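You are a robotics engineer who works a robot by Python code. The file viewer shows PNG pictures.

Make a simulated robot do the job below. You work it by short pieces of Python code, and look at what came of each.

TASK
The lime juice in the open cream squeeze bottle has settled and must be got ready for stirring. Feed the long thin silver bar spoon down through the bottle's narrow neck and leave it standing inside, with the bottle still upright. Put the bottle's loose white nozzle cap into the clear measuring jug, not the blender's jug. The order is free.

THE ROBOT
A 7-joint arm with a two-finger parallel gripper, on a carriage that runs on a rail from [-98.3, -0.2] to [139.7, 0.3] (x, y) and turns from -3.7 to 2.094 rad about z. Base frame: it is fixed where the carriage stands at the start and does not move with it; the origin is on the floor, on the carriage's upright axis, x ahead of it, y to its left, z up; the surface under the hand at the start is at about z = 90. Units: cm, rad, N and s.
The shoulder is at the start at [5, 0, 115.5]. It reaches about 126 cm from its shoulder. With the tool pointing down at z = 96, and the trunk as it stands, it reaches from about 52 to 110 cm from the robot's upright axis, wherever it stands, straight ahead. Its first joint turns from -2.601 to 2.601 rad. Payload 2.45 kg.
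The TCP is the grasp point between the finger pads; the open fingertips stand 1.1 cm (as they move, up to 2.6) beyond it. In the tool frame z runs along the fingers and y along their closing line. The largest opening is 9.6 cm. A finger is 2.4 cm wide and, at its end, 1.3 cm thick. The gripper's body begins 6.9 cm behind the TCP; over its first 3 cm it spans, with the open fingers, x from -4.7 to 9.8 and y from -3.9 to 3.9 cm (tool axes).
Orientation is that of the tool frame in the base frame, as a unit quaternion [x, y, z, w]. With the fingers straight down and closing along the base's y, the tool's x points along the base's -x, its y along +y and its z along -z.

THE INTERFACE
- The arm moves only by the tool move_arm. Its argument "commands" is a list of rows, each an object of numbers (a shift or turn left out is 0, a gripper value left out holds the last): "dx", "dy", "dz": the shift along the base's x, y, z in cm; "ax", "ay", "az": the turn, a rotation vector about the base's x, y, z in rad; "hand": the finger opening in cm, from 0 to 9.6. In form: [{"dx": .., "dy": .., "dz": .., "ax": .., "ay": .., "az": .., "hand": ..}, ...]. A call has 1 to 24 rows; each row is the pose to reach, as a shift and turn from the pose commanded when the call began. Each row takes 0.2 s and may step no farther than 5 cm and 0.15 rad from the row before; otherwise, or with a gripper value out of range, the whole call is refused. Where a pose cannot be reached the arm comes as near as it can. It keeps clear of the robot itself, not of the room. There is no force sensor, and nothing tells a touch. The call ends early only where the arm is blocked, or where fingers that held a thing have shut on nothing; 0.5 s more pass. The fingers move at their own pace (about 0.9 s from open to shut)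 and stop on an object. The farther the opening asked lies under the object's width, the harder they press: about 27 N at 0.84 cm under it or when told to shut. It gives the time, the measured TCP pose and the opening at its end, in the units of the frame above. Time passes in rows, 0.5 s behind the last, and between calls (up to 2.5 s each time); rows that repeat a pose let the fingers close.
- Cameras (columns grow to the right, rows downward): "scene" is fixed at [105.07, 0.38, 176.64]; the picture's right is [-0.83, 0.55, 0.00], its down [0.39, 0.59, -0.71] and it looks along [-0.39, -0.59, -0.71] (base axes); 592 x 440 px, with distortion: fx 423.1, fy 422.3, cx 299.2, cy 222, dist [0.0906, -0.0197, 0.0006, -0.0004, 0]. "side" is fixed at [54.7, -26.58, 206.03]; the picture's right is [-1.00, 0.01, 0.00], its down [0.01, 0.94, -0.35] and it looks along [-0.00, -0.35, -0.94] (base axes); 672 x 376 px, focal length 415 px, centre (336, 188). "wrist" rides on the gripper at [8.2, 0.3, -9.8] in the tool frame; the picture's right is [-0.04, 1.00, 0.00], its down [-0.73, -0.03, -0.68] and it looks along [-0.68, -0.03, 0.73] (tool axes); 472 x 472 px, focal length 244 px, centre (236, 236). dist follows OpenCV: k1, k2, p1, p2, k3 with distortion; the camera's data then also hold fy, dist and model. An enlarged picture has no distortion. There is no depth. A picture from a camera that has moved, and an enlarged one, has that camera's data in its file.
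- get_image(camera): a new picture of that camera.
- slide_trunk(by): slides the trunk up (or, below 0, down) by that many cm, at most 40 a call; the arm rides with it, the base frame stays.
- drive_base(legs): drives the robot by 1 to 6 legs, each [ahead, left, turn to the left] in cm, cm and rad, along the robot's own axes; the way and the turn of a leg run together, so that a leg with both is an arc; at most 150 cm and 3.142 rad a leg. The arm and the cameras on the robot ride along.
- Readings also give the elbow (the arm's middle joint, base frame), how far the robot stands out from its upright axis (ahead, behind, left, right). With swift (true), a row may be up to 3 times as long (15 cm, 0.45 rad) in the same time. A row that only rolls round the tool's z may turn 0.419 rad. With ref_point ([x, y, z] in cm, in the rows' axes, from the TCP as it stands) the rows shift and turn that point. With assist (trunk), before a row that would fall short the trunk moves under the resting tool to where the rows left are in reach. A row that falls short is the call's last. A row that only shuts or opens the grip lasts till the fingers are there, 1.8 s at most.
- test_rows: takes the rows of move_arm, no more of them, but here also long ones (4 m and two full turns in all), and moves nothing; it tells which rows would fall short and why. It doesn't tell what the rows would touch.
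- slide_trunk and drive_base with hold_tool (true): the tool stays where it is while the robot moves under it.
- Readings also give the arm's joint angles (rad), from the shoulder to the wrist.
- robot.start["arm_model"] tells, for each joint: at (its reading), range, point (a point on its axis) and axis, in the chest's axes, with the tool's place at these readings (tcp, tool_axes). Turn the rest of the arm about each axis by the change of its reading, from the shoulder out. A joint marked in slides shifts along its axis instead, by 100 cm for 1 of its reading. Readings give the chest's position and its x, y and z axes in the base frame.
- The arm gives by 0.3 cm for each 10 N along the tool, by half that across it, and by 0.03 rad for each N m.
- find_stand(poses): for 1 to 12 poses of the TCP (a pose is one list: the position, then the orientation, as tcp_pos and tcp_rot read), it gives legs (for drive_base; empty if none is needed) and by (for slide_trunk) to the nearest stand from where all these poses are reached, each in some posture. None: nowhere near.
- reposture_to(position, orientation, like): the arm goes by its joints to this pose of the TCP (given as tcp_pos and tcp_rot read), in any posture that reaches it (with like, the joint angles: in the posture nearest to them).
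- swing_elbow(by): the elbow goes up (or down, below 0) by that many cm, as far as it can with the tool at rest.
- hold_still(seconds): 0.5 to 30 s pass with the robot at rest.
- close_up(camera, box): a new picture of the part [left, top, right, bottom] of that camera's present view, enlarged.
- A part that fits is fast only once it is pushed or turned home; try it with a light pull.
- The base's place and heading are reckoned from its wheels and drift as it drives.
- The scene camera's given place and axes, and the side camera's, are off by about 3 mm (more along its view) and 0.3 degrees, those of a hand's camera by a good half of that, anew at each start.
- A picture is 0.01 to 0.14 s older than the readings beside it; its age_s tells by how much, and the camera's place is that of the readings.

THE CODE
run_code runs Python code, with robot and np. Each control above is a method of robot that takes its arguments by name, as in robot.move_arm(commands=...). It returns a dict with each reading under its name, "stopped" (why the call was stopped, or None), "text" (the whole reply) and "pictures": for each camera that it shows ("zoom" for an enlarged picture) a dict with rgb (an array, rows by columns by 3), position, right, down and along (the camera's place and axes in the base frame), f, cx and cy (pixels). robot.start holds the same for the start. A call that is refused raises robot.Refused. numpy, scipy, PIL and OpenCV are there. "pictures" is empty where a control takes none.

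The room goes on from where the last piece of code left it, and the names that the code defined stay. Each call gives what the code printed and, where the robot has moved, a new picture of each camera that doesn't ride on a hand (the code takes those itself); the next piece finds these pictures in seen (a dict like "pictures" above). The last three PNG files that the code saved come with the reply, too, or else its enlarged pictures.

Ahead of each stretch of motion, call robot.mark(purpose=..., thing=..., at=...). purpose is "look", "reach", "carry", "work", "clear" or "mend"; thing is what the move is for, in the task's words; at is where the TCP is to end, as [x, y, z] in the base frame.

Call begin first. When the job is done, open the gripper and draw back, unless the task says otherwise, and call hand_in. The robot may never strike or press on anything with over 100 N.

Request:
begin()

```text
The code runs in /workdir/runs/start0.
time: 0.0
tcp_pos: [17.41, -89.64, 123.66]
tcp_rot: [0.0, 1.0, 0.0, 0.0]
width: 9.64
joint angles: [1.435, 1.888, 0.246, 0.246, 0.0, -1.888, -1.435]
elbow: [16.05, -80.51, 142.17]
trunk travel left (down, up): [-66.0, 5.0]
robot x, y, heading: [0.22, 0.06, 0.002]
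stands out: [160.7, 119.3, 26.9, 96.6]
chest position: [0.04, 0.01, 115.52]
chest axes: [[1.0, 0.0, 0.0], [0.0, 1.0, 0.0], [0.0, 0.0, 1.0]]
at 0 s; pictures: scene, side
```

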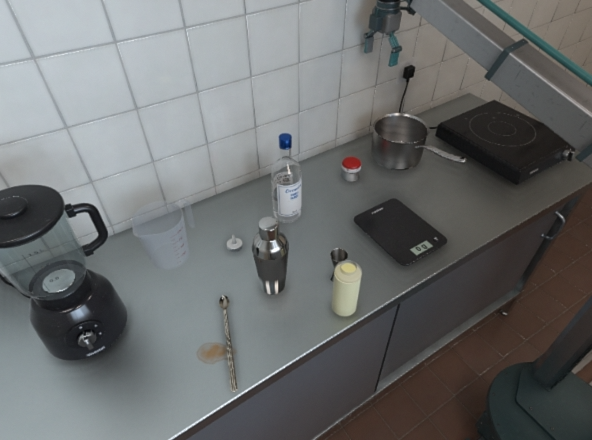

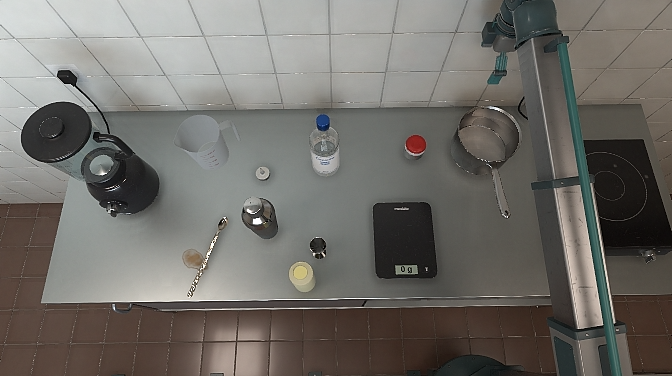

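```python
import json
from PIL import Image
print({k:v for k,v in robot.start.items() if k not in('pictures',)})
for k,v in robot.start['pictures'].items(): print(k,{a:b for a,b in v.items() if a!='rgb'})
def cu(cam,box,name):
    r=robot.close_up(camera=cam,box=box)
    p=r['pictures']['zoom']
    Image.fromarray(p['rgb']).save(name+'.png')
    print(name,p['rgb'].shape,{a:b for a,b in p.items() if a!='rgb'})
    return p
s1=cu('side',[160,100,360,310],'s1')
c1=cu('scene',[120,180,380,410],'c1')
w=robot.get_image(camera='wrist')['pictures']['wrist']
Image.fromarray(w['rgb']).save('w0.png')
print({a:b for a,b in w.items() if a!='rgb'})
```

```text
{'stopped': None, 'text': 'time: 0.0\ntcp_pos: [17.41, -89.64, 123.66]\ntcp_rot: [0.0, 1.0, 0.0, 0.0]\nwidth: 9.64\njoint angles: [1.435, 1.888, 0.246, 0.246, 0.0, -1.888, -1.435]\nelbow: [16.05, -80.51, 142.17]\ntrunk travel left (down, up): [-66.0, 5.0]\nrobot x, y, heading: [0.22, 0.06, 0.002]\nstands out: [160.7, 119.3, 26.9, 96.6]\nchest position: [0.04, 0.01, 115.52]\nchest axes: [[1.0, 0.0, 0.0], [0.0, 1.0, 0.0], [0.0, 0.0, 1.0]]', 'time': 0.0, 'tcp_pos': [17.41, -89.64, 123.66], 'tcp_rot': [0.0, 1.0, 0.0, 0.0], 'width': 9.64, 'joint angles': [1.435, 1.888, 0.246, 0.246, 0.0, -1.888, -1.435], 'elbow': [16.05, -80.51, 142.17], 'trunk travel left (down, up)': [-66.0, 5.0], 'robot x, y, heading': [0.22, 0.06, 0.002], 'stands out': [160.7, 119.3, 26.9, 96.6], 'chest position': [0.04, 0.01, 115.52], 'chest axes': [[1.0, 0.0, 0.0], [0.0, 1.0, 0.0], [0.0, 0.0, 1.0]], 'arm_model': {'at': [1.43414, 1.88897, 0.24644, 0.24644, 0.0, -1.88897, -1.43414], 'range': [[-2.56563, 2.56563], [0.66323, 2.40855], [0.0, 0.29671], [0.0, 0.29671], [-2.86234, 2.86234], [-2.00713, 2.00713], [-3.00197, 3.00197]], 'point': [[5.0, 0.0, -13.0], [5.0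, 0.0, 0.0], [12.59, -55.18, 18.35], [16.04, -80.26, 26.69], [16.04, -80.26, 26.69], [17.33, -89.67, 29.82], [17.33, -89.67, 23.32]], 'axis': [[0.0, 0.0, -1.0], [-0.9907, -0.1363, 0.0], [0.1294, -0.9409, 0.3129], [0.1294, -0.9409, 0.3129], [0.1294, -0.9409, 0.3129], [-0.9907, -0.1363, 0.0], [-0.0001, 0.0, -1.0]], 'slides': [False, False, True, True, False, False, False], 'tcp': [17.33, -89.67, 8.16], 'tool_axes': [[-1.0, 0.0, 0.0001], [0.0, 1.0, 0.0], [-0.0001, 0.0, -1.0]]}}
scene {'position': array([105.07,   0.38, 176.64]), 'right': array([-0.8333,  0.5529,  0.    ]), 'down': array([ 0.3899,  0.5876, -0.709 ]), 'along': array([-0.392 , -0.5908, -0.7052]), 'f': 423.1, 'cx': 299.2, 'cy': 222.0, 'fy': 422.3, 'dist': array([ 0.0906, -0.0197,  0.0006, -0.0004,  0.    ]), 'model': 'radial', 'age_s': 0.04}
wrist {'position': array([  9.26, -89.24, 133.5 ]), 'right': array([4.130e-02, 9.992e-01, 2.000e-04]), 'down': array([ 0.7336, -0.0304,  0.6789]), 'along': array([ 0.6783, -0.0279, -0.7342]), 'f': 244.0, 'cx': 236.0, 'cy': 236.0, 'age_s': 0.039}
side {'position': array([ 54.7 , -26.58, 206.03]), 'right': array([-0.9999,  0.0134,  0.    ]), 'down': array([ 0.0125,  0.9355, -0.353 ]), 'along': array([-0.0047, -0.353 , -0.9356]), 'f': 415.0, 'cx': 336.0, 'cy': 188.0, 'age_s': 0.041}
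s1 (376, 672, 3) {'position': array([ 54.7 , -26.58, 206.03]), 'right': array([-0.9999,  0.0134,  0.    ]), 'down': array([ 0.0125,  0.9355, -0.353 ]), 'along': array([-0.0047, -0.353 , -0.9356]), 'f': 743.0, 'cx': 472.1, 'cy': 157.6, 'age_s': 0.041}
c1 (444, 592, 3) {'position': array([105.07,   0.38, 176.64]), 'right': array([-0.8333,  0.5529,  0.    ]), 'down': array([ 0.3899,  0.5876, -0.709 ]), 'along': array([-0.392 , -0.5908, -0.7052]), 'f': 827.8, 'cx': 389.7, 'cy': 82.1, 'age_s': 0.04}
{'position': array([  9.26, -89.24, 133.5 ]), 'right': array([4.130e-02, 9.992e-01, 2.000e-04]), 'down': array([ 0.7336, -0.0304,  0.6789]), 'along': array([ 0.6783, -0.0279, -0.7342]), 'f': 244.0, 'cx': 236.0, 'cy': 236.0, 'age_s': 0.039}
at 0 s; pictures: s1.png, c1.png, w0.png
```

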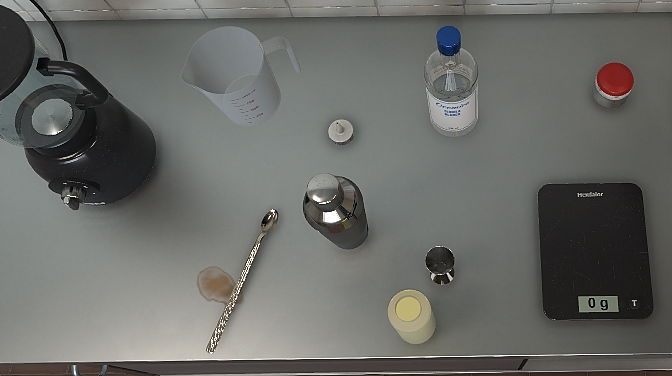

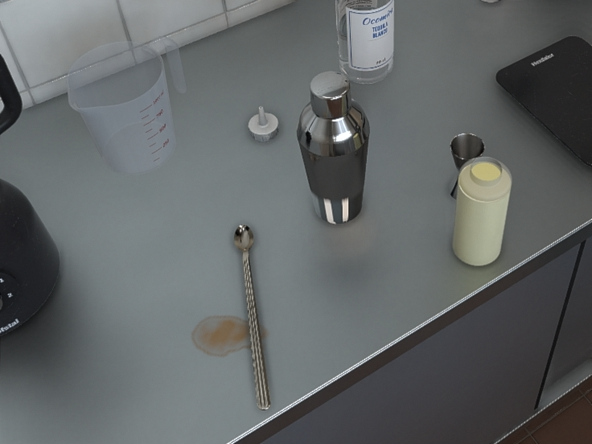

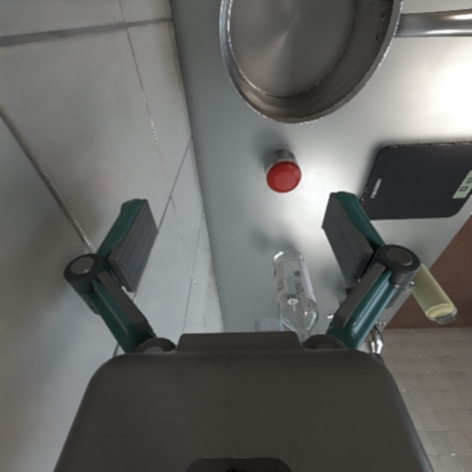

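```python
s2=cu('side',[165,208,255,305],'s2')
c2=cu('scene',[170,285,290,400],'c2')
c3=cu('scene',[305,240,385,325],'c3')
```

```text
s2 (376, 672, 3) {'position': array([ 54.7 , -26.58, 206.03]), 'right': array([-0.9999,  0.0134,  0.    ]), 'down': array([ 0.0125,  0.9355, -0.353 ]), 'along': array([-0.0047, -0.353 , -0.9356]), 'f': 1608.6, 'cx': 824.4, 'cy': -77.5, 'age_s': 0.041}
c2 (444, 592, 3) {'position': array([105.07,   0.38, 176.64]), 'right': array([-0.8333,  0.5529,  0.    ]), 'down': array([ 0.3899,  0.5876, -0.709 ]), 'along': array([-0.392 , -0.5908, -0.7052]), 'f': 1661.4, 'cx': 564.6, 'cy': -245.3, 'age_s': 0.04}
c3 (444, 592, 3) {'position': array([105.07,   0.38, 176.64]), 'right': array([-0.8333,  0.5529,  0.    ]), 'down': array([ 0.3899,  0.5876, -0.709 ]), 'along': array([-0.392 , -0.5908, -0.7052]), 'f': 2219.3, 'cx': 56.5, 'cy': -94.1, 'age_s': 0.04}
at 0 s; pictures: s2.png, c2.png, c3.png
```

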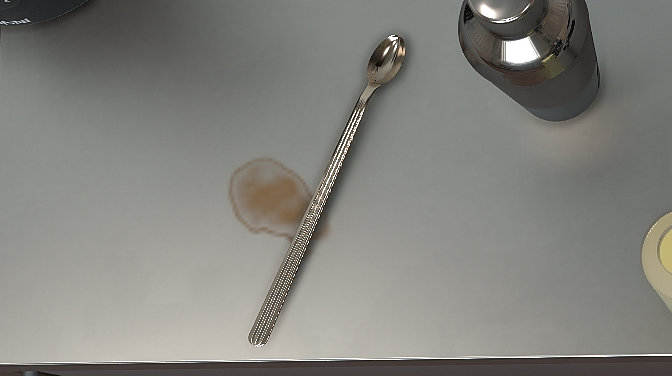

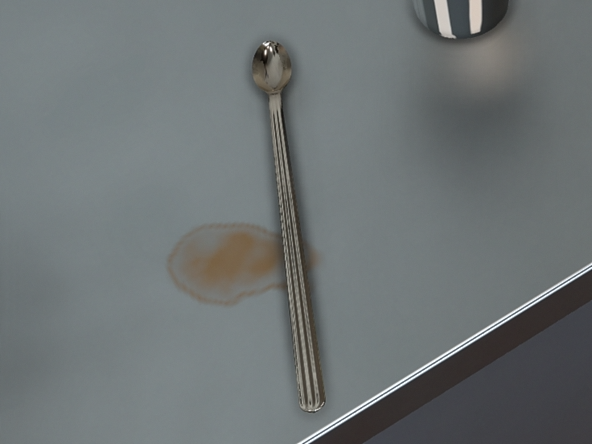

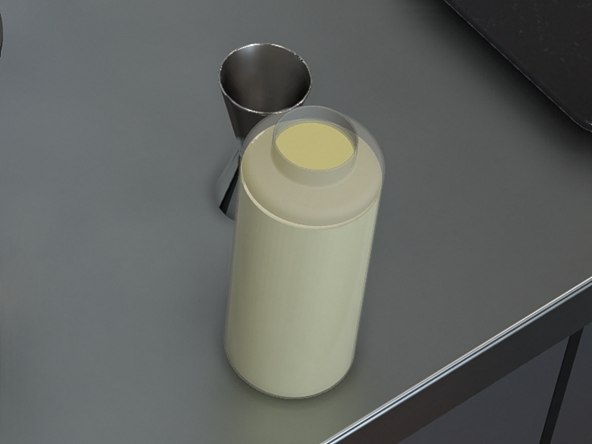

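```python
s3=cu('side',[270,240,340,300],'s3')
s4=cu('side',[230,145,300,205],'s4')
c4=cu('scene',[195,210,275,275],'c4')
```

```text
s3 (376, 672, 3) {'position': array([ 54.7 , -26.58, 206.03]), 'right': array([-0.9999,  0.0134,  0.    ]), 'down': array([ 0.0125,  0.9355, -0.353 ]), 'along': array([-0.0047, -0.353 , -0.9356]), 'f': 2600.6, 'cx': 530.3, 'cy': -325.9, 'age_s': 0.041}
s4 (376, 672, 3) {'position': array([ 54.7 , -26.58, 206.03]), 'right': array([-0.9999,  0.0134,  0.    ]), 'down': array([ 0.0125,  0.9355, -0.353 ]), 'along': array([-0.0047, -0.353 , -0.9356]), 'f': 2600.6, 'cx': 780.9, 'cy': 269.5, 'age_s': 0.041}
c4 (444, 592, 3) {'position': array([105.07,   0.38, 176.64]), 'right': array([-0.8333,  0.5529,  0.    ]), 'down': array([ 0.3899,  0.5876, -0.709 ]), 'along': array([-0.392 , -0.5908, -0.7052]), 'f': 2890.7, 'cx': 732.3, 'cy': 81.9, 'age_s': 0.04}
at 0 s; pictures: s3.png, s4.png, c4.png
```

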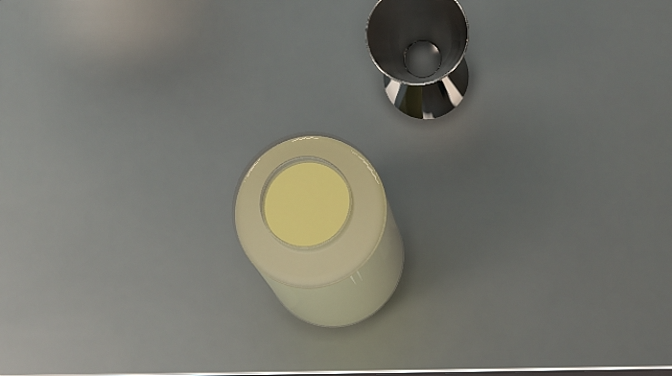

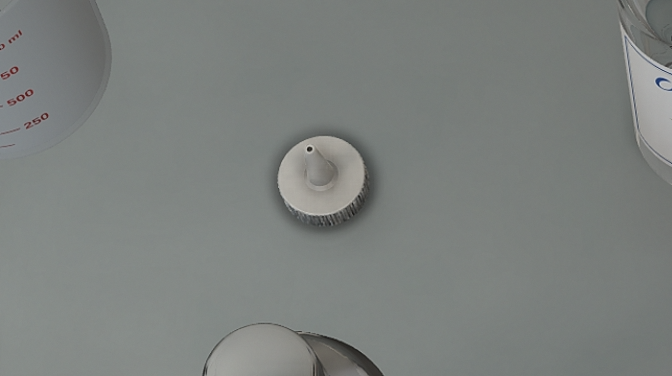

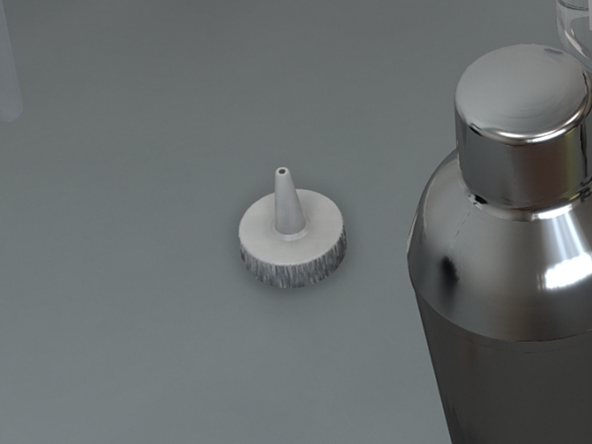

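```python
def ray(p,u,v):
    d=p['along']+p['right']*(u-p['cx'])/p['f']+p['down']*(v-p['cy'])/p.get('fy',p['f'])
    return np.array(p['position'],float),d/np.linalg.norm(d)
def tri(*obs):
    A=np.zeros((3,3));b=np.zeros(3);R=[]
    for p,u,v in obs:
        o,d=ray(p,u,v);M=np.eye(3)-np.outer(d,d);A+=M;b+=M@o;R.append((o,M))
    x=np.linalg.solve(A,b)
    return x.round(2),[round(float(np.linalg.norm(M@(x-o))),2) for o,M in R]
def onz(p,u,v,z):
    o,d=ray(p,u,v);return (o+d*(z-o[2])/d[2]).round(2)
def proj(p,X):
    d=np.array(X,float)-p['position'];zz=d@p['along']
    return np.stack([p['cx']+p['f']*(d@p['right'])/zz,p['cy']+p.get('fy',p['f'])*(d@p['down'])/zz],-1)
print('cap tip',tri((s4,310,149),(c4,282,171)))
print('cap top c',tri((s4,321,175),(c4,291,227)))
print('spoon tip',tri((s2,397,35),(c2,269,41)))
print('spoon neck',tri((s2,372,87),(c2,275,94)))
print('spoon end',tri((s2,256,346),(c2,313,411)))
print('bottle top',tri((s3,306.5,203),(c3,315,138)))
s5=cu('side',[165,105,255,180],'s5')
c5=cu('scene',[115,185,210,280],'c5')
c6=cu('scene',[235,200,310,305],'c6')
```

```text
cap tip (array([ 76.28, -75.6 ,  92.88]), [0.08, 0.08])
cap top c (array([ 76.3 , -75.63,  89.56]), [0.11, 0.11])
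spoon tip (array([ 86.47, -61.9 ,  89.17]), [0.13, 0.13])
spoon neck (array([ 87.97, -57.84,  89.49]), [0.07, 0.07])
spoon end (array([ 95.03, -39.35,  88.15]), [0.0, 0.0])
bottle top (array([ 63.18, -43.16, 103.76]), [0.07, 0.07])
s5 (376, 672, 3) {'position': array([ 54.7 , -26.58, 206.03]), 'right': array([-0.9999,  0.0134,  0.    ]), 'down': array([ 0.0125,  0.9355, -0.353 ]), 'along': array([-0.0047, -0.353 , -0.9356]), 'f': 2080.4, 'cx': 967.7, 'cy': 416.1, 'age_s': 0.041}
c5 (444, 592, 3) {'position': array([105.07,   0.38, 176.64]), 'right': array([-0.8333,  0.5529,  0.    ]), 'down': array([ 0.3899,  0.5876, -0.709 ]), 'along': array([-0.392 , -0.5908, -0.7052]), 'f': 1985.9, 'cx': 929.3, 'cy': 173.0, 'age_s': 0.04}
c6 (444, 592, 3) {'position': array([105.07,   0.38, 176.64]), 'right': array([-0.8333,  0.5529,  0.    ]), 'down': array([ 0.3899,  0.5876, -0.709 ]), 'along': array([-0.392 , -0.5908, -0.7052]), 'f': 1791.5, 'cx': 408.6, 'cy': 93.2, 'age_s': 0.04}
at 0 s; pictures: s5.png, c5.png, c6.png
```

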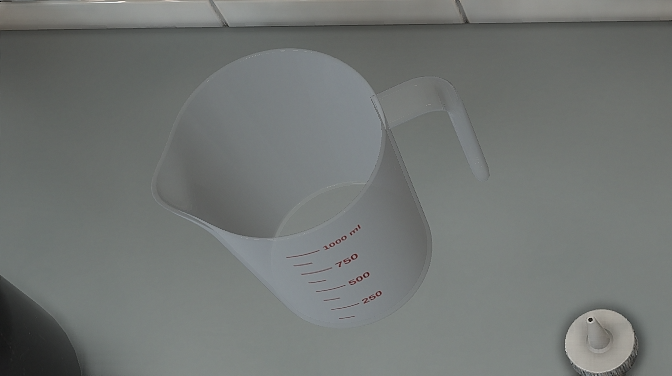

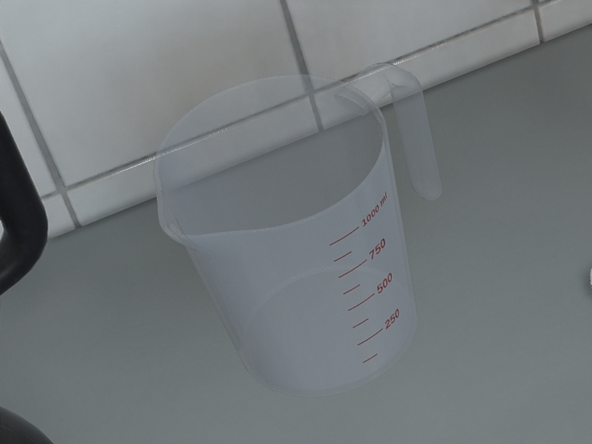

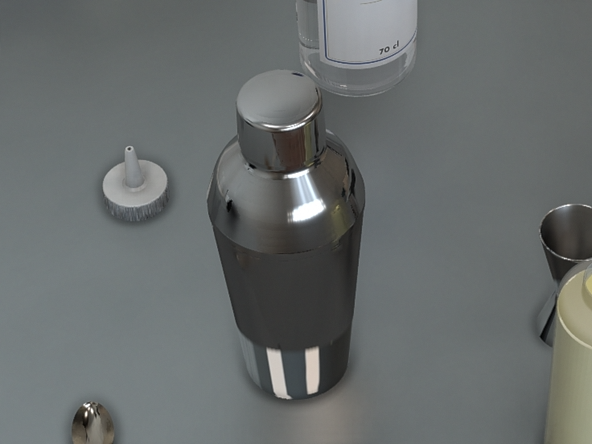

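```python
wa=cu('wrist',[352,120,472,240],'wa')
sa=cu('side',[360,195,450,285],'sa')
ca=cu('scene',[345,190,455,275],'ca')
```

```text
wa (472, 472, 3) {'position': array([  9.26, -89.24, 133.5 ]), 'right': array([4.130e-02, 9.992e-01, 2.000e-04]), 'down': array([ 0.7336, -0.0304,  0.6789]), 'along': array([ 0.6783, -0.0279, -0.7342]), 'f': 959.8, 'cx': -456.3, 'cy': 456.3, 'age_s': 0.039}
sa (376, 672, 3) {'position': array([ 54.7 , -26.58, 206.03]), 'right': array([-0.9999,  0.0134,  0.    ]), 'down': array([ 0.0125,  0.9355, -0.353 ]), 'along': array([-0.0047, -0.353 , -0.9356]), 'f': 1733.7, 'cx': 47.7, 'cy': -29.2, 'age_s': 0.041}
ca (444, 592, 3) {'position': array([105.07,   0.38, 176.64]), 'right': array([-0.8333,  0.5529,  0.    ]), 'down': array([ 0.3899,  0.5876, -0.709 ]), 'along': array([-0.392 , -0.5908, -0.7052]), 'f': 2211.1, 'cx': -226.1, 'cy': 167.0, 'age_s': 0.04}
at 0 s; pictures: wa.png, sa.png, ca.png
```

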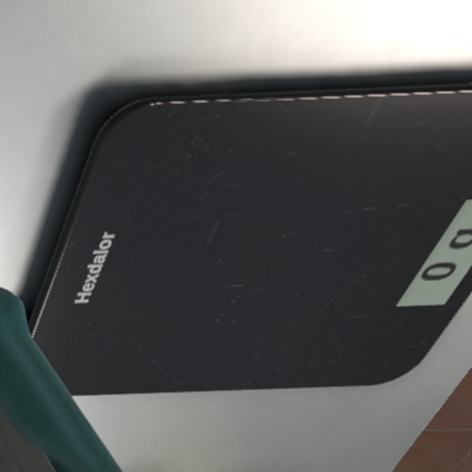

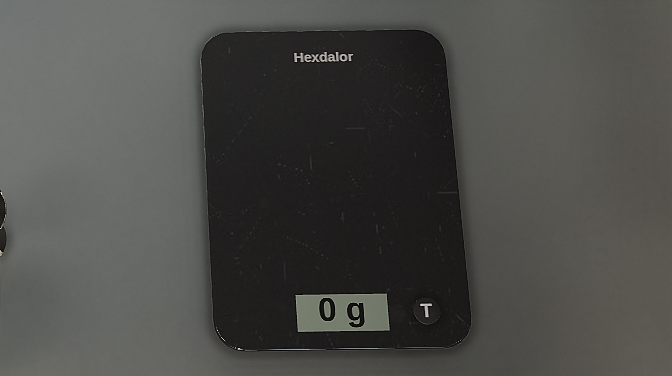

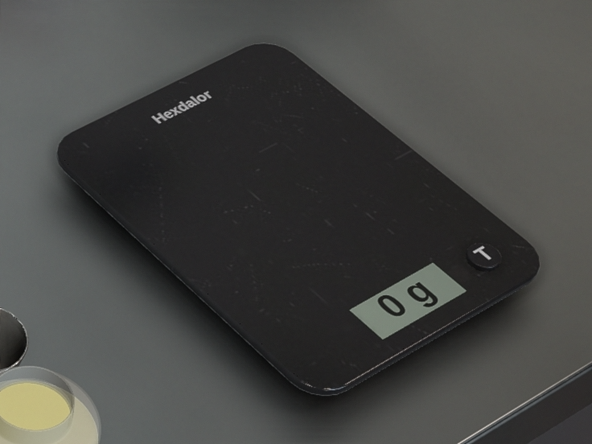

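```python
sg=cu('side',[465,15,535,90],'sg')
cg=cu('scene',[345,0,425,75],'cg')
wg=cu('wrist',[240,130,400,290],'wg')
```

```text
sg (376, 672, 3) {'position': array([ 54.7 , -26.58, 206.03]), 'right': array([-0.9999,  0.0134,  0.    ]), 'down': array([ 0.0125,  0.9355, -0.353 ]), 'along': array([-0.0047, -0.353 , -0.9356]), 'f': 2080.4, 'cx': -486.2, 'cy': 867.3, 'age_s': 0.041}
cg (444, 592, 3) {'position': array([105.07,   0.38, 176.64]), 'right': array([-0.8333,  0.5529,  0.    ]), 'down': array([ 0.3899,  0.5876, -0.709 ]), 'along': array([-0.392 , -0.5908, -0.7052]), 'f': 2586.0, 'cx': -219.3, 'cy': 1329.5, 'age_s': 0.04}
wg (472, 472, 3) {'position': array([  9.26, -89.24, 133.5 ]), 'right': array([4.130e-02, 9.992e-01, 2.000e-04]), 'down': array([ 0.7336, -0.0304,  0.6789]), 'along': array([ 0.6783, -0.0279, -0.7342]), 'f': 719.8, 'cx': -11.8, 'cy': 312.7, 'age_s': 0.039}
at 0 s; pictures: sg.png, cg.png, wg.png
```

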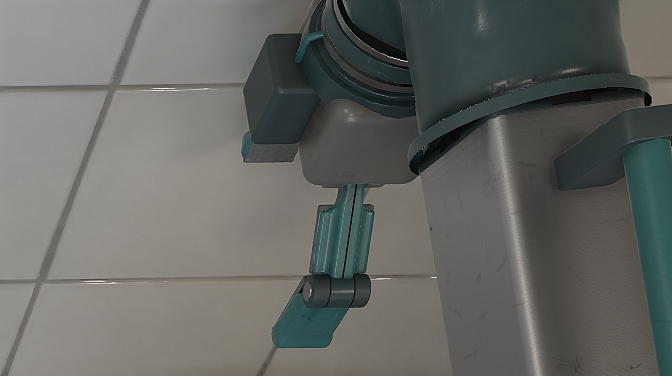

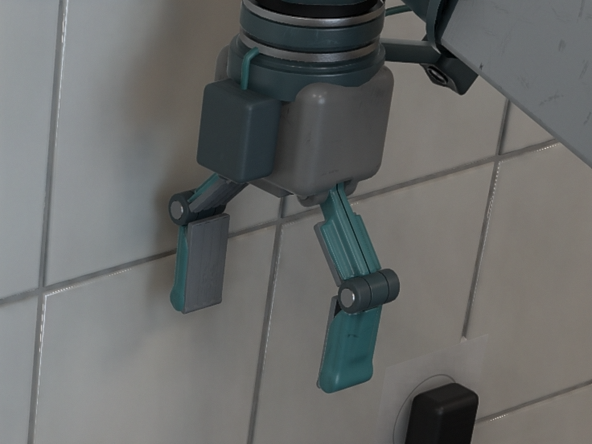

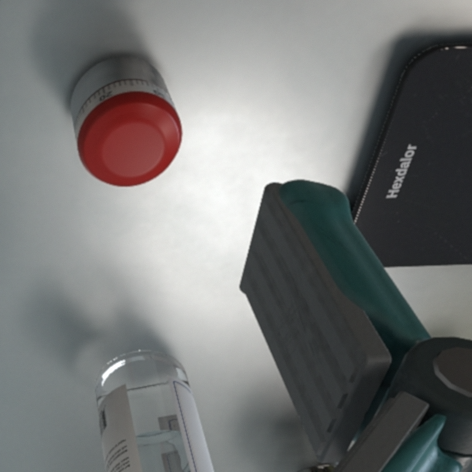

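```python
P={'tl':[(wa,396,306),(sa,296,294.5),(ca,349.5,309.5)],'bl':[(wa,445,304),(sa,297.5,331.5),(ca,382.5,339)],'hex':[(wa,95,267),(sa,323.5,57),(ca,182.5,107)]}
for k,o in P.items(): print(k,tri(*o),tri(o[0],o[1]),tri(o[0],o[2]),tri(o[1],o[2]))
for sx in(-1.1,1.1):
  for sy in (-4.82,4.82):
    X=[17.41+sx,-89.64+sy,122.56]; print(X,proj(cg,X).round(),proj(sg,X).round(),proj(wg,X).round())
print('jug spout',tri((s5,156,193),(c5,168,230)))
print('jug 1000 line',tri((s5,286,257),(c5,329,245)),tri((s5,339,319),(c5,363,363)))
print('shaker top',tri((s1,324,187),(c6,279,97)))
S0=robot.start['pictures']['side'];C0=robot.start['pictures']['scene']
print('blender top',tri((S0,51,126),(C0,10,205)))
print('teq top',tri((S0,323,119),(C0,285,137)))
print('counter edge',onz(s2,0,363,88.5),onz(s2,671,355,88.5),onz(c2,305,440,88.5),onz(c2,590,265,88.5))
print('wall',onz(s5,300,26,88.5),onz(c5,320,131,88.5))
wb=cu('wrist',[392,255,472,335],'wb')
```

```text
tl (array([ 38.62, -46.4 ,  91.7 ]), [0.4, 0.61, 0.5]) (array([ 38.41, -46.77,  92.36]), [0.28, 0.28]) (array([ 39.09, -46.03,  91.61]), [0.15, 0.15]) (array([ 37.78, -46.91,  90.02]), [0.12, 0.12])
bl (array([ 38.64, -43.99,  91.71]), [0.36, 0.58, 0.48]) (array([ 38.43, -44.34,  92.34]), [0.24, 0.24]) (array([ 39.08, -43.61,  91.62]), [0.11, 0.11]) (array([ 37.85, -44.45,  90.09]), [0.12, 0.12])
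hex (array([ 35.66, -62.73,  91.67]), [0.39, 0.61, 0.53]) (array([ 35.43, -63.  ,  92.45]), [0.23, 0.23]) (array([ 36.11, -62.39,  91.49]), [0.18, 0.18]) (array([ 34.76, -63.54,  89.92]), [0.13, 0.13])
[16.31, -94.46000000000001, 122.56] [212. 287.] [276. 165.] [-285.  196.]
[16.31, -84.82, 122.56] [344. 358.] [305. 331.] [255. 177.]
[18.51, -94.46000000000001, 122.56] [178. 297.] [232. 165.] [-253.  289.]
[18.51, -84.82, 122.56] [309. 369.] [259. 331.] [232. 273.]
jug spout (array([ 98.81, -79.23, 103.07]), [0.07, 0.07])
jug 1000 line (array([ 92.  , -76.28, 100.64]), [0.06, 0.06]) (array([ 92.03, -76.98,  90.33]), [0.06, 0.06])
shaker top (array([ 74.22, -58.49, 110.67]), [0.1, 0.1])
blender top (array([116.58, -72.19, 126.6 ]), [0.59, 0.59])
teq top (array([ 57.1 , -78.87, 115.58]), [0.22, 0.22])
counter edge [112.9  -38.39  88.5 ] [ 65.42 -38.3   88.5 ] [ 96.15 -38.04  88.5 ] [ 77.86 -38.    88.5 ]
wall [ 97.13 -98.59  88.5 ] [ 86.61 -98.32  88.5 ]
wb (472, 472, 3) {'position': array([  9.26, -89.24, 133.5 ]), 'right': array([4.130e-02, 9.992e-01, 2.000e-04]), 'down': array([ 0.7336, -0.0304,  0.6789]), 'along': array([ 0.6783, -0.0279, -0.7342]), 'f': 1439.7, 'cx': -920.4, 'cy': -112.1, 'age_s': 0.039}
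at 0 s; pictures: wb.png
```

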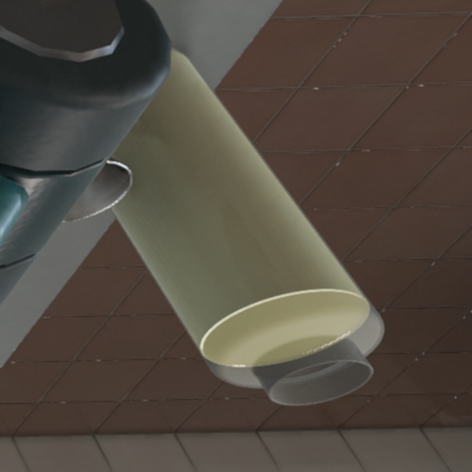

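```python
from scipy.optimize import least_squares
from scipy.spatial.transform import Rotation as Rot
def camname(p):
    if np.allclose(p['position'],[105.07,0.38,176.64],atol=.1):return 'scene'
    if np.allclose(p['position'],[54.7,-26.58,206.03],atol=.1):return 'side'
    return 'wrist'
CAL={'scene':np.zeros(6),'side':np.zeros(6),'wrist':np.zeros(6)}
def cor(p,cal=None):
    c=(cal or CAL)[camname(p)]
    R=np.stack([p['right'],p['down'],p['along']],1)
    U,_,Vt=np.linalg.svd(R);R=U@Vt
    R2=R@Rot.from_rotvec(c[3:]).as_matrix()
    q=dict(p);q['position']=np.array(p['position'])+R@c[:3];q['right'],q['down'],q['along']=R2.T
    return q
P.update({'captip':[(s4,310,149),(c4,282,171)],'sptip':[(s2,397,35),(c2,269,41)],'spend':[(s2,256,346),(c2,313,411)],'spneck':[(s2,372,87),(c2,275,94)],
 'btop':[(s3,306.5,203),(c3,315,138),(wb,321,382.5)],'jl':[(s5,286,257),(c5,329,245)],'spout':[(s5,156,193),(c5,168,230)],'captop':[(s4,321,175),(c4,291,227)],'shaker':[(s1,324,187),(c6,279,97)],
 'timer':[(s1,616,77.5),(wg,130,149)]})
sT=cu('side',[385,120,445,175],'sT');cT=cu('scene',[320,140,385,195],'cT');wT=cu('wrist',[245,130,325,210],'wT')
```

```text
sT (376, 672, 3) {'position': array([ 54.7 , -26.58, 206.03]), 'right': array([-0.9999,  0.0134,  0.    ]), 'down': array([ 0.0125,  0.9355, -0.353 ]), 'along': array([-0.0047, -0.353 , -0.9356]), 'f': 2837.0, 'cx': -204.1, 'cy': 464.9, 'age_s': 0.041}
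cT (444, 592, 3) {'position': array([105.07,   0.38, 176.64]), 'right': array([-0.8333,  0.5529,  0.    ]), 'down': array([ 0.3899,  0.5876, -0.709 ]), 'along': array([-0.392 , -0.5908, -0.7052]), 'f': 3418.2, 'cx': -133.5, 'cy': 661.4, 'age_s': 0.04}
wT (472, 472, 3) {'position': array([  9.26, -89.24, 133.5 ]), 'right': array([4.130e-02, 9.992e-01, 2.000e-04]), 'down': array([ 0.7336, -0.0304,  0.6789]), 'along': array([ 0.6783, -0.0279, -0.7342]), 'f': 1439.7, 'cx': -53.1, 'cy': 625.4, 'age_s': 0.039}
at 0 s; pictures: sT.png, cT.png, wT.png
```

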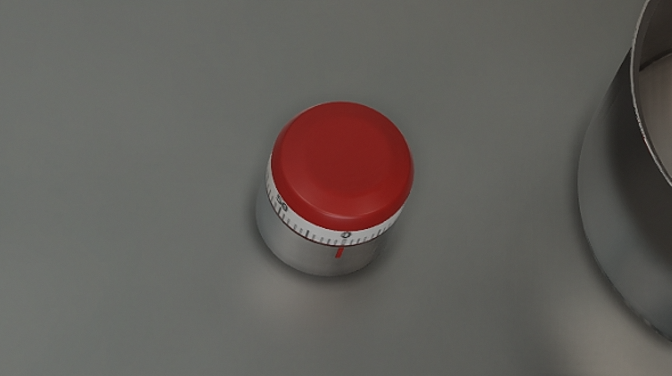

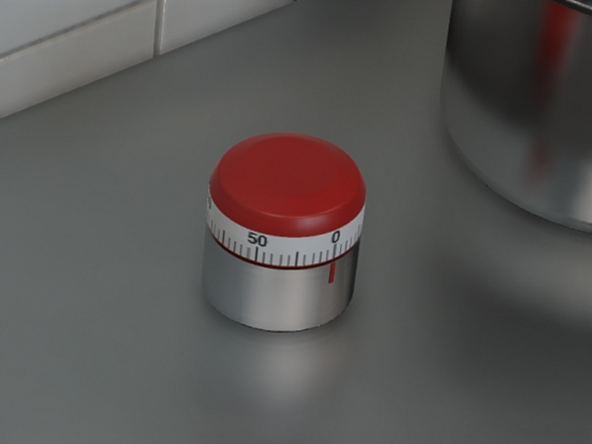

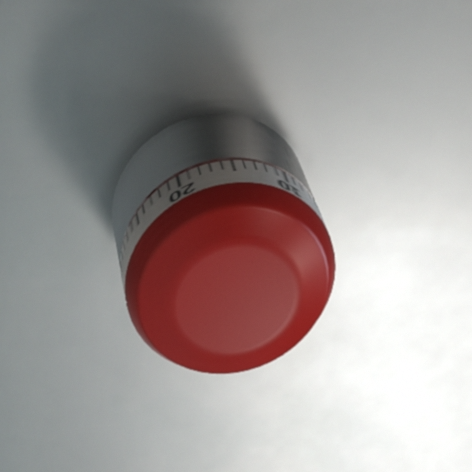

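```python
P['timer']=[(sT,344.5,156),(cT,288,169),(wT,237,298)]
# known points (pad corners)
K={'f1':([18.45,-94.46,122.56],[(cg,185,313)]),'f2':([16.37,-94.46,122.56],[(cg,222,302)]),'f3':([17.41,-94.46,122.56],[(sg,269,162)])}
def BA(P,K,verbose=True):
    names=list(P);X0=np.concatenate([tri(*P[n])[0] for n in names])
    def un(x): return {'scene':x[:6],'side':x[6:12],'wrist':x[12:18]}
    def res(x):
        cal=un(x);r=[]
        r+=list(x[:6]/[.3,.3,.5,.005,.005,.005])+list(x[6:12]/[.3,.3,.5,.005,.005,.005])+list(x[12:18]/[.17,.17,.25,.003,.003,.003])
        for i,n in enumerate(names):
            X=x[18+3*i:21+3*i]
            for p,u,v in P[n]: r+=list((proj(cor(p,cal),X)-[u,v])/1.3)
        for n,(X,o) in K.items():
            for p,u,v in o: r+=list((proj(cor(p,cal),X)-[u,v])/3.5)
        return np.array(r)
    s=least_squares(res,np.r_[np.zeros(18),X0],loss='soft_l1',x_scale='jac')
    CAL.update(un(s.x))
    cov=np.linalg.inv(s.jac.T@s.jac);sd=np.sqrt(np.diag(cov))
    out={n:s.x[18+3*i:21+3*i] for i,n in enumerate(names)}
    if verbose:
        print({k:v.round(4) for k,v in CAL.items()},s.cost)
        for i,n in enumerate(names): print(n,out[n].round(2),sd[18+3*i:21+3*i].round(2),[ (proj(cor(p),out[n])-[u,v]).round(1).tolist() for p,u,v in P[n]])
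    return out
np.set_printoptions(suppress=True,linewidth=160)
X=BA(P,K)
def fitcirc(obs,x0):
    # horizontal circle: cx,cy,z,r
    def res(x):
        return [np.linalg.norm((lambda o,d:o+d*(x[2]-o[2])/d[2])(*ray(cor(p),u,v))[:2]-x[:2])-x[3] for p,u,v in obs]
    s=least_squares(res,x0);return s.x.round(2),np.round(s.fun,2)
print('jug rim',fitcirc([(s5,290,48),(s5,350,67),(s5,384,130),(s5,362,195),(s5,280,238),(s5,205,80),(c5,290,75),(c5,387,135),(c5,330,209),(c5,250,231),(c5,200,106)],[92,-81,104,6]))
print('cap top',fitcirc([(s4,277.5,175),(s4,365,175),(s4,321,136),(s4,321,215),(c4,239,232),(c4,343.5,222),(c4,295,189),(c4,285,265)],[76,-75,91,2]))
print('neck',fitcirc([(s3,260,203),(s3,353,203),(s3,306,155.5),(s3,306,251),(c3,273.5,137),(c3,357.5,140),(c3,313,106),(c3,317,171)],[63,-43,105,2]))
print('counter edge',onz(cor(s2),0,363,90),onz(cor(s2),671,355,90),onz(cor(c2),305,440,90),onz(cor(c2),590,265,90))
print('wall',onz(cor(s5),300,26,90),onz(cor(c5),330,160,90))
```

```text
{'scene': array([-0.013 , -0.0702,  0.0325,  0.0048, -0.0024, -0.0007]), 'side': array([-0.1563, -0.0196,  0.0004, -0.0014, -0.0051,  0.0004]), 'wrist': array([-0.087 ,  0.0268, -0.0498,  0.0001, -0.0003, -0.0003])} 5.421610981933034
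tl [ 38.91 -46.57  91.94] [0.18 0.19 0.22] [[0.5, -0.5], [-0.5, -0.2], [-0.4, -0.0]]
bl [ 38.91 -44.15  91.96] [0.19 0.19 0.22] [[-0.2, 0.2], [0.2, -0.1], [0.3, 0.1]]
hex [ 35.96 -62.87  91.92] [0.17 0.17 0.21] [[0.1, -0.0], [-0.0, -0.0], [-0.1, 0.0]]
captip [ 76.76 -74.71  94.76] [0.21 0.24 0.27] [[0.0, 0.0], [-0.0, -0.0]]
sptip [ 86.76 -61.18  91.15] [0.25 0.29 0.37] [[0.7, 1.1], [-1.0, -0.4]]
spend [ 95.15 -38.98  90.25] [0.28 0.27 0.36] [[-0.4, -0.5], [0.4, 0.2]]
spneck [ 88.23 -57.19  91.46] [0.25 0.26 0.34] [[0.2, 0.3], [-0.3, -0.1]]
btop [ 63.78 -42.86 105.25] [0.19 0.2  0.21] [[-0.2, -0.2], [0.5, 0.1], [-0.1, 0.0]]
jl [ 92.22 -75.41 102.3 ] [0.24 0.27 0.3 ] [[0.3, 0.4], [-0.4, -0.2]]
spout [ 98.93 -78.33 104.68] [0.26 0.32 0.34] [[-1.1, -1.4], [1.6, 0.7]]
captop [ 76.77 -74.71  91.54] [0.22 0.24 0.29] [[0.4, 0.6], [-0.5, -0.3]]
shaker [ 74.65 -57.95 112.  ] [0.21 0.28 0.31] [[0.3, 0.4], [-0.2, -0.1]]
timer [ 31.1  -81.76  96.18] [0.14 0.16 0.18] [[-0.1, 0.1], [0.4, 0.0], [-0.3, 0.2]]
jug rim (array([ 92.59, -81.31, 104.53,   5.89]), array([ 0.06, -0.02, -0.08,  0.02, -0.05,  0.1 ,  0.03,  0.08,  0.02, -0.02, -0.14]))
cap top (array([ 76.76, -74.7 ,  91.57,   2.07]), array([ 0.04,  0.01, -0.  , -0.04, -0.01,  0.03, -0.02, -0.  ]))
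neck (array([ 63.77, -42.86, 105.25,   1.77]), array([ 0.02,  0.02,  0.05,  0.06, -0.03, -0.04, -0.03, -0.04]))
counter edge [113.03 -38.04  90.  ] [ 66.03 -38.    90.  ] [ 96.2  -37.97  90.  ] [ 78.16 -37.98  90.  ]
wall [ 97.46 -97.55  90.  ] [ 87.31 -94.85  90.  ]
at 0 s; pictures: none, as the robot has not moved
```

```python
from PIL import ImageDraw
cb=cu('scene',[360,0,592,174],'cb')
def toolR(xaz,tilt):
    # xaz: azimuth of tool x (camera side); tilt>0: camera side raised (fingers point toward camera side)
    h=np.array([np.cos(xaz),np.sin(xaz),0]);up=np.array([0,0,1.])
    x=h*np.cos(tilt)+up*np.sin(tilt);z=h*np.sin(tilt)-up*np.cos(tilt)
    return Rot.from_matrix(np.stack([x,np.cross(z,x),z],1))
AM=robot.start['arm_model']
def fk(q):
    T=np.eye(4)
    for i in range(7):
        d=q[i]-AM['at'][i];a=np.array(AM['axis'][i]);a/=np.linalg.norm(a);p=np.array(AM['point'][i]);M=np.eye(4)
        if AM['slides'][i]:M[:3,3]=a*d*100
        else:
            R=Rot.from_rotvec(a*d).as_matrix();M[:3,:3]=R;M[:3,3]=p-R@p
        T=T@M
    return T[:3,:3]@AM['tcp']+T[:3,3],Rot.from_matrix(T[:3,:3]@np.array(AM['tool_axes']).T)
def ik(pos,R,chest,q0):
    f=lambda y:np.r_[y[:3],y[2:]]
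    def res(y):
        p,r=fk(f(y));return np.r_[p+chest-pos,30*(r*R.inv()).as_rotvec()]
    s=least_squares(res,np.delete(q0,3));return f(s.x)
D=np.radians
ch=np.array([27,0,115.5]);q=np.array(AM['at'])
for n,pos,R in [('mid',[62,-82,123],toolR(D(110),D(5))),('abovecap',[76.5,-75,108],toolR(D(55),D(12))),('cap',[76.5,-75,93],toolR(D(55),D(12))),('abovejug',[92.6,-81.3,111],toolR(D(55),D(12))),('jug',[92.6,-81.3,95],toolR(D(55),D(12))),
  ('spoon',[94.5,-41,92.8],toolR(D(69),D(-20))),('lift',[92,-41,110],toolR(D(69),D(-10))),('m',[80,-41,125],toolR(D(40),D(30))),('ins0',[61.5,-43.5,129],toolR(D(15),D(70))),('ins1',[61.5,-43.5,112],toolR(D(15),D(70)))]:
    q=ik(np.array(pos),R,ch,q);print(n,q.round(3))
print(AM['range'])
print('blender handle',tri((cor(S0),133,153),(cor(C0),88,251)),tri((cor(S0),113,138),(cor(C0),90,208)))
```

```text
cb (444, 592, 3) {'position': array([105.07,   0.38, 176.64]), 'right': array([-0.8333,  0.5529,  0.    ]), 'down': array([ 0.3899,  0.5876, -0.709 ]), 'along': array([-0.392 , -0.5908, -0.7052]), 'f': 1099.4, 'cx': -148.4, 'cy': 564.7, 'age_s': 0.04}
mid [ 1.22   1.886  0.239  0.239  0.    -1.973  0.002]
abovecap [ 1.081  1.723  0.221  0.221  0.192 -1.815  1.138]
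cap [ 1.081  1.556  0.216  0.216  0.187 -1.651  1.106]
abovejug [ 0.972  1.731  0.291  0.291  0.201 -1.802  1.249]
jug [ 0.972  1.577  0.284  0.284  0.197 -1.651  1.218]
spoon [ 0.482  1.539  0.138  0.138 -0.347 -1.501  1.473]
lift [ 0.549  1.787  0.138  0.138 -0.174 -1.753  1.354]
m [ 0.879  1.997  0.112  0.112  0.566 -1.94   1.789]
ins0 [ 1.372  1.969  0.04   0.04   1.269 -1.759  1.929]
ins1 [ 1.372  1.649  0.019  0.019  1.227 -1.656  1.623]
[[-2.56563, 2.56563], [0.66323, 2.40855], [0.0, 0.29671], [0.0, 0.29671], [-2.86234, 2.86234], [-2.00713, 2.00713], [-3.00197, 3.00197]]
blender handle (array([109.06, -74.95, 107.57]), [1.04, 1.04]) (array([105.6 , -71.16, 121.92]), [0.13, 0.13])
at 0 s; pictures: cb.png
```

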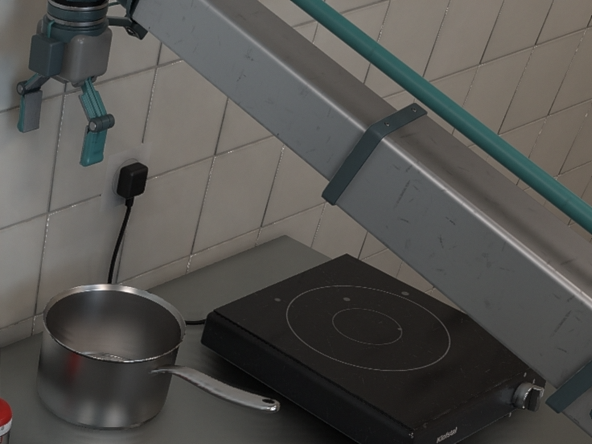

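```python
sh=np.array([5.04,0,115.52]);wr=np.array([17.41,-89.64,145.33]);ax=(wr-sh)/np.linalg.norm(wr-sh)
e1=np.cross([0,0,1],ax);e1/=np.linalg.norm(e1);e2=np.cross(ax,e1);print(e1,e2)
def line2(p,u,v):
    o,d=ray(cor(p),u,v);o2=np.array([(o-sh)@e1,(o-sh)@e2]);d2=np.array([d@e1,d@e2]);n=np.array([-d2[1],d2[0]])/np.linalg.norm(d2)
    t=-(o2@d2)/(d2@d2)
    return n.round(3),round(n@o2,2),'from wrist',round((wr-(o+t*d))@ax,1)
for a in [(cb,150,35),(cb,320,184),(cb,545,378),(cb,262,0),(cb,592,250),(cb,331,205),(sg,421,178),(sg,451,376),(sg,408,158),(sg,650,95),(sg,402,20),(sg,620,20),(S0,549,290),(S0,545,250)]:print(a[1:],line2(*a))
cm=cu('scene',[375,0,445,52],'cm')
im=Image.fromarray(cm['rgb']).point(lambda v:min(255,int(255*(v/255)**0.6)));d=ImageDraw.Draw(im)
R0=Rot.from_quat([0,1,0,0]);T0=np.array([17.41,-89.64,123.66])
for t in [[8.2,.3,-9.8],[9.8,0,-6.9],[9.8,0,-9.9],[8.2,.3,-8.3],[0,0,-6.9],[3,3.9,-6.9],[-3,3.9,-6.9],[-4.7,0,-6.9],[4,0,-12],[6,0,-12]]:
    u,v=proj(cor(cm),T0+R0.apply(t));d.ellipse([u-2,v-2,u+2,v+2],fill='red');d.text((u+3,v),str(t),fill='yellow')
im.save('cm.png')
```

```text
[ 0.99061236  0.13670097 -0.        ] [-0.04277232  0.30995237  0.94978948]
(150, 35) (array([ 0.51, -0.86]), np.float64(4.2), 'from wrist', np.float64(12.9))
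(320, 184) (array([ 0.514, -0.858]), np.float64(4.72), 'from wrist', np.float64(35.7))
(545, 378) (array([ 0.517, -0.856]), np.float64(5.14), 'from wrist', np.float64(61.9))
(262, 0) (array([ 0.448, -0.894]), np.float64(-3.83), 'from wrist', np.float64(19.9))
(592, 250) (array([ 0.444, -0.896]), np.float64(-4.26), 'from wrist', np.float64(56.7))
(331, 205) (array([ 0.52 , -0.854]), np.float64(5.47), 'from wrist', np.float64(37.8))
(421, 178) (array([ 0.878, -0.478]), np.float64(4.0), 'from wrist', np.float64(11.1))
(451, 376) (array([ 0.879, -0.477]), np.float64(4.07), 'from wrist', np.float64(18.9))
(408, 158) (array([ 0.88 , -0.475]), np.float64(4.33), 'from wrist', np.float64(10.2))
(650, 95) (array([ 0.832, -0.555]), np.float64(-3.95), 'from wrist', np.float64(10.4))
(402, 20) (array([ 0.877, -0.481]), np.float64(3.76), 'from wrist', np.float64(4.9))
(620, 20) (array([ 0.835, -0.55 ]), np.float64(-3.41), 'from wrist', np.float64(7.4))
(549, 290) (array([ 0.885, -0.466]), np.float64(5.18), 'from wrist', np.float64(57.4))
(545, 250) (array([ 0.882, -0.471]), np.float64(4.76), 'from wrist', np.float64(49.8))
cm (444, 592, 3) {'position': array([105.07,   0.38, 176.64]), 'right': array([-0.8333,  0.5529,  0.    ]), 'down': array([ 0.3899,  0.5876, -0.709 ]), 'along': array([-0.392 , -0.5908, -0.7052]), 'f': 3650.3, 'cx': -639.1, 'cy': 1878.0, 'age_s': 0.04}
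at 0 s; pictures: cm.png
```

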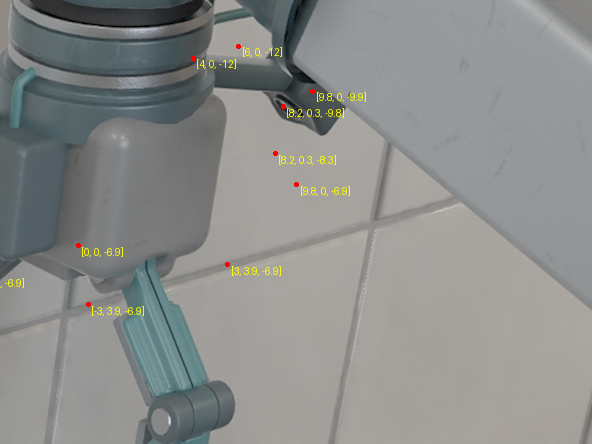

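```python
from scipy.interpolate import PchipInterpolator
from scipy.spatial.transform import RotationSpline, Slerp
def show(r):
    print({k:r[k] for k in ('stopped','time','tcp_pos','tcp_rot','width','joint angles','chest position','robot x, y, heading') if k in r})
CMD={}
def plan(wps,vmax=4.0,wmax=0.13,nmin=3,ramp=0.25):
    # wps: list of (pos,Rot,hand); a smooth path from the commanded pose through them
    Ps=np.array([CMD['p']]+[w[0] for w in wps],float);Rs=Rot.concatenate([CMD['R']]+[w[1] for w in wps]);H=[CMD['h']]+[w[2] for w in wps]
    seg=np.maximum(np.linalg.norm(np.diff(Ps,axis=0),axis=1)/vmax,(Rs[1:]*Rs[:-1].inv()).magnitude()/wmax)+1e-4
    s=np.r_[0,np.cumsum(seg)];n=max(nmin,int(np.ceil(s[-1]/(1-ramp))))
    tt=np.linspace(0,1,401);v=np.minimum(1,np.minimum(tt,1-tt)/ramp);c=np.r_[0,np.cumsum((v[1:]+v[:-1])/2)];c/=c[-1]
    u=np.clip(np.interp(np.arange(1,n+1)/n,tt,c)*s[-1],0,s[-1])
    pp=PchipInterpolator(s,Ps)(u);rr=Slerp(s,Rs)(u);hh=np.interp(u,s,H)
    return [(pp[i],rr[i],hh[i]) for i in range(n)]
def rows(path):
    out=[]
    for p,R,h in path:
        d=p-CMD['p'];a=(R*CMD['R'].inv()).as_rotvec()
        out.append(dict(dx=float(d[0]),dy=float(d[1]),dz=float(d[2]),ax=float(a[0]),ay=float(a[1]),az=float(a[2]),hand=float(h)))
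    return out
def go(path):
    r=robot.move_arm(commands=rows(path))
    CMD.update(p=np.array(path[-1][0],float),R=path[-1][1],h=path[-1][2]);show(r)
    print('cmd',CMD['p'].round(2),'rot err',(Rot.from_quat(r['tcp_rot'])*CMD['R'].inv()).as_rotvec().round(4),'rows',len(path))
    if r['stopped']:print(r['text'])
    return r
robot.mark(purpose='reach',thing='white nozzle cap',at=[76.8,-74.7,94.8])
r=robot.slide_trunk(by=4.8);show(r)
r=robot.drive_base(legs=[[28,0,0]]);show(r);print(r['text'])
CMD.update(p=np.array(r['tcp_pos']),R=Rot.from_quat(r['tcp_rot']),h=9.6)
Rc=toolR(D(68),0)
path=plan([([60,-82,124.5],toolR(D(125),0),7),([73.5,-75.8,115],toolR(D(78),0),4.5),([76.76,-74.7,104],Rc,3.5)],vmax=4.2,wmax=0.14,ramp=0.2)
print(len(path));print(robot.test_rows(commands=rows(path))['text'])
```

```text
{'stopped': None, 'time': 1.1, 'tcp_pos': [17.43, -89.68, 128.36], 'tcp_rot': [0.0, 1.0, 0.0, 0.0], 'width': 9.64, 'joint angles': [1.435, 1.89, 0.246, 0.246, 0.0, -1.888, -1.435], 'chest position': [-0.04, -0.05, 120.14], 'robot x, y, heading': [0.22, 0.06, 0.002]}
{'stopped': None, 'time': 3.8, 'tcp_pos': [45.31, -89.67, 128.37], 'tcp_rot': [0.0, 1.0, 0.0, 0.0], 'width': 9.64, 'joint angles': [1.435, 1.89, 0.246, 0.246, 0.0, -1.89, -1.435], 'chest position': [28.1, 0.02, 120.25], 'robot x, y, heading': [27.74, -0.06, 0.002]}
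time: 3.8
tcp_pos: [45.31, -89.67, 128.37]
tcp_rot: [0.0, 1.0, 0.0, 0.0]
width: 9.64
joint angles: [1.435, 1.89, 0.246, 0.246, 0.0, -1.89, -1.435]
elbow: [44.12, -80.1, 146.86]
trunk travel left (down, up): [-70.6, 0.4]
robot x, y, heading: [27.74, -0.06, 0.002]
stands out: [132.7, 147.3, 26.9, 96.6]
chest position: [28.1, 0.02, 120.25]
chest axes: [[1.0, 0.0001, 0.0], [-0.0001, 1.0, 0.0002], [0.0, -0.0002, 1.0]]
20
every row is in reach
at 4 s; pictures: scene, side
```

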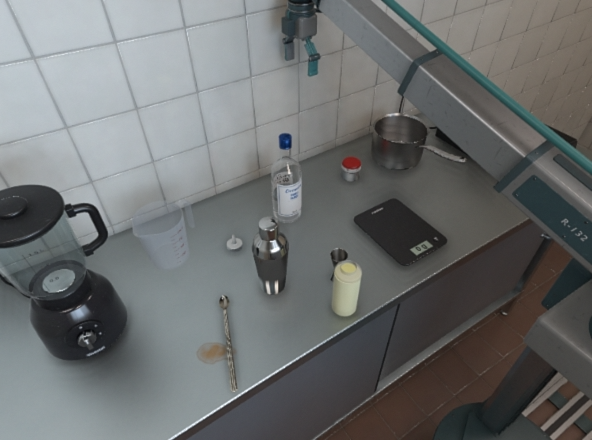

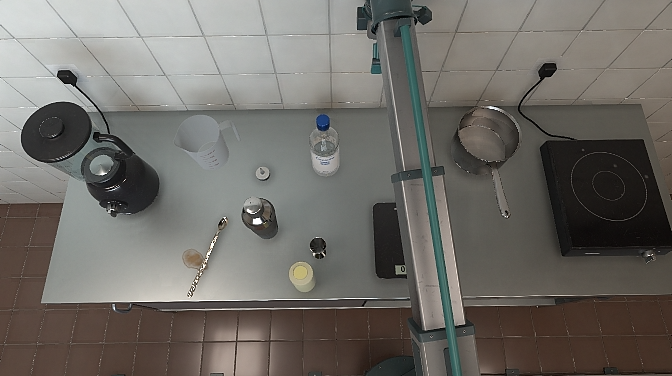

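```python
cg2=robot.close_up(camera='scene',box=[265,10,345,85])['pictures']['zoom'];Tg2=np.array(r['tcp_pos'])
r=go(path)
def wimg(name):
    p=robot.get_image(camera='wrist')['pictures']['wrist'];Image.fromarray(p['rgb']).save(name+'.png');return p
def cu(cam,box,name):
    p=robot.close_up(camera=cam,box=[float(b) for b in box])['pictures']['zoom'];Image.fromarray(p['rgb']).save(name+'.png');return p
def cuat(cam,X,half,name):
    p=robot.get_image(camera=cam)['pictures'][cam];u,v=proj(cor(p),X);H,W=p['rgb'].shape[:2]
    u=np.clip(u,half,W-half);v=np.clip(v,half,H-half)
    return cu(cam,[round(u-half),round(v-half),round(u+half),round(v+half)],name)
w1=wimg('w1');w1c=cuat('wrist',[76.76,-74.7,93],55,'w1c');c7=cuat('scene',[76.76,-74.7,100],45,'c7')
print(proj(cor(w1c),X['captip']),proj(cor(w1c),X['captop']),w1['position'])
```

```text
{'stopped': None, 'time': 8.3, 'tcp_pos': [76.87, -74.63, 104.09], 'tcp_rot': [0.828, 0.56, -0.001, 0.001], 'width': 3.51, 'joint angles': [1.04, 1.635, 0.204, 0.204, -0.002, -1.634, 0.913], 'chest position': [28.1, 0.04, 120.25], 'robot x, y, heading': [27.74, -0.06, 0.002]}
cmd [ 76.76 -74.7  104.  ] rot err [-0.0028  0.0005  0.0025] rows 20
[236.5443016  274.56126283] [237.791113   209.83234361] [ 80.34 -67.13 113.89]
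at 8 s; pictures: scene, side, w1.png, w1c.png, c7.png
```

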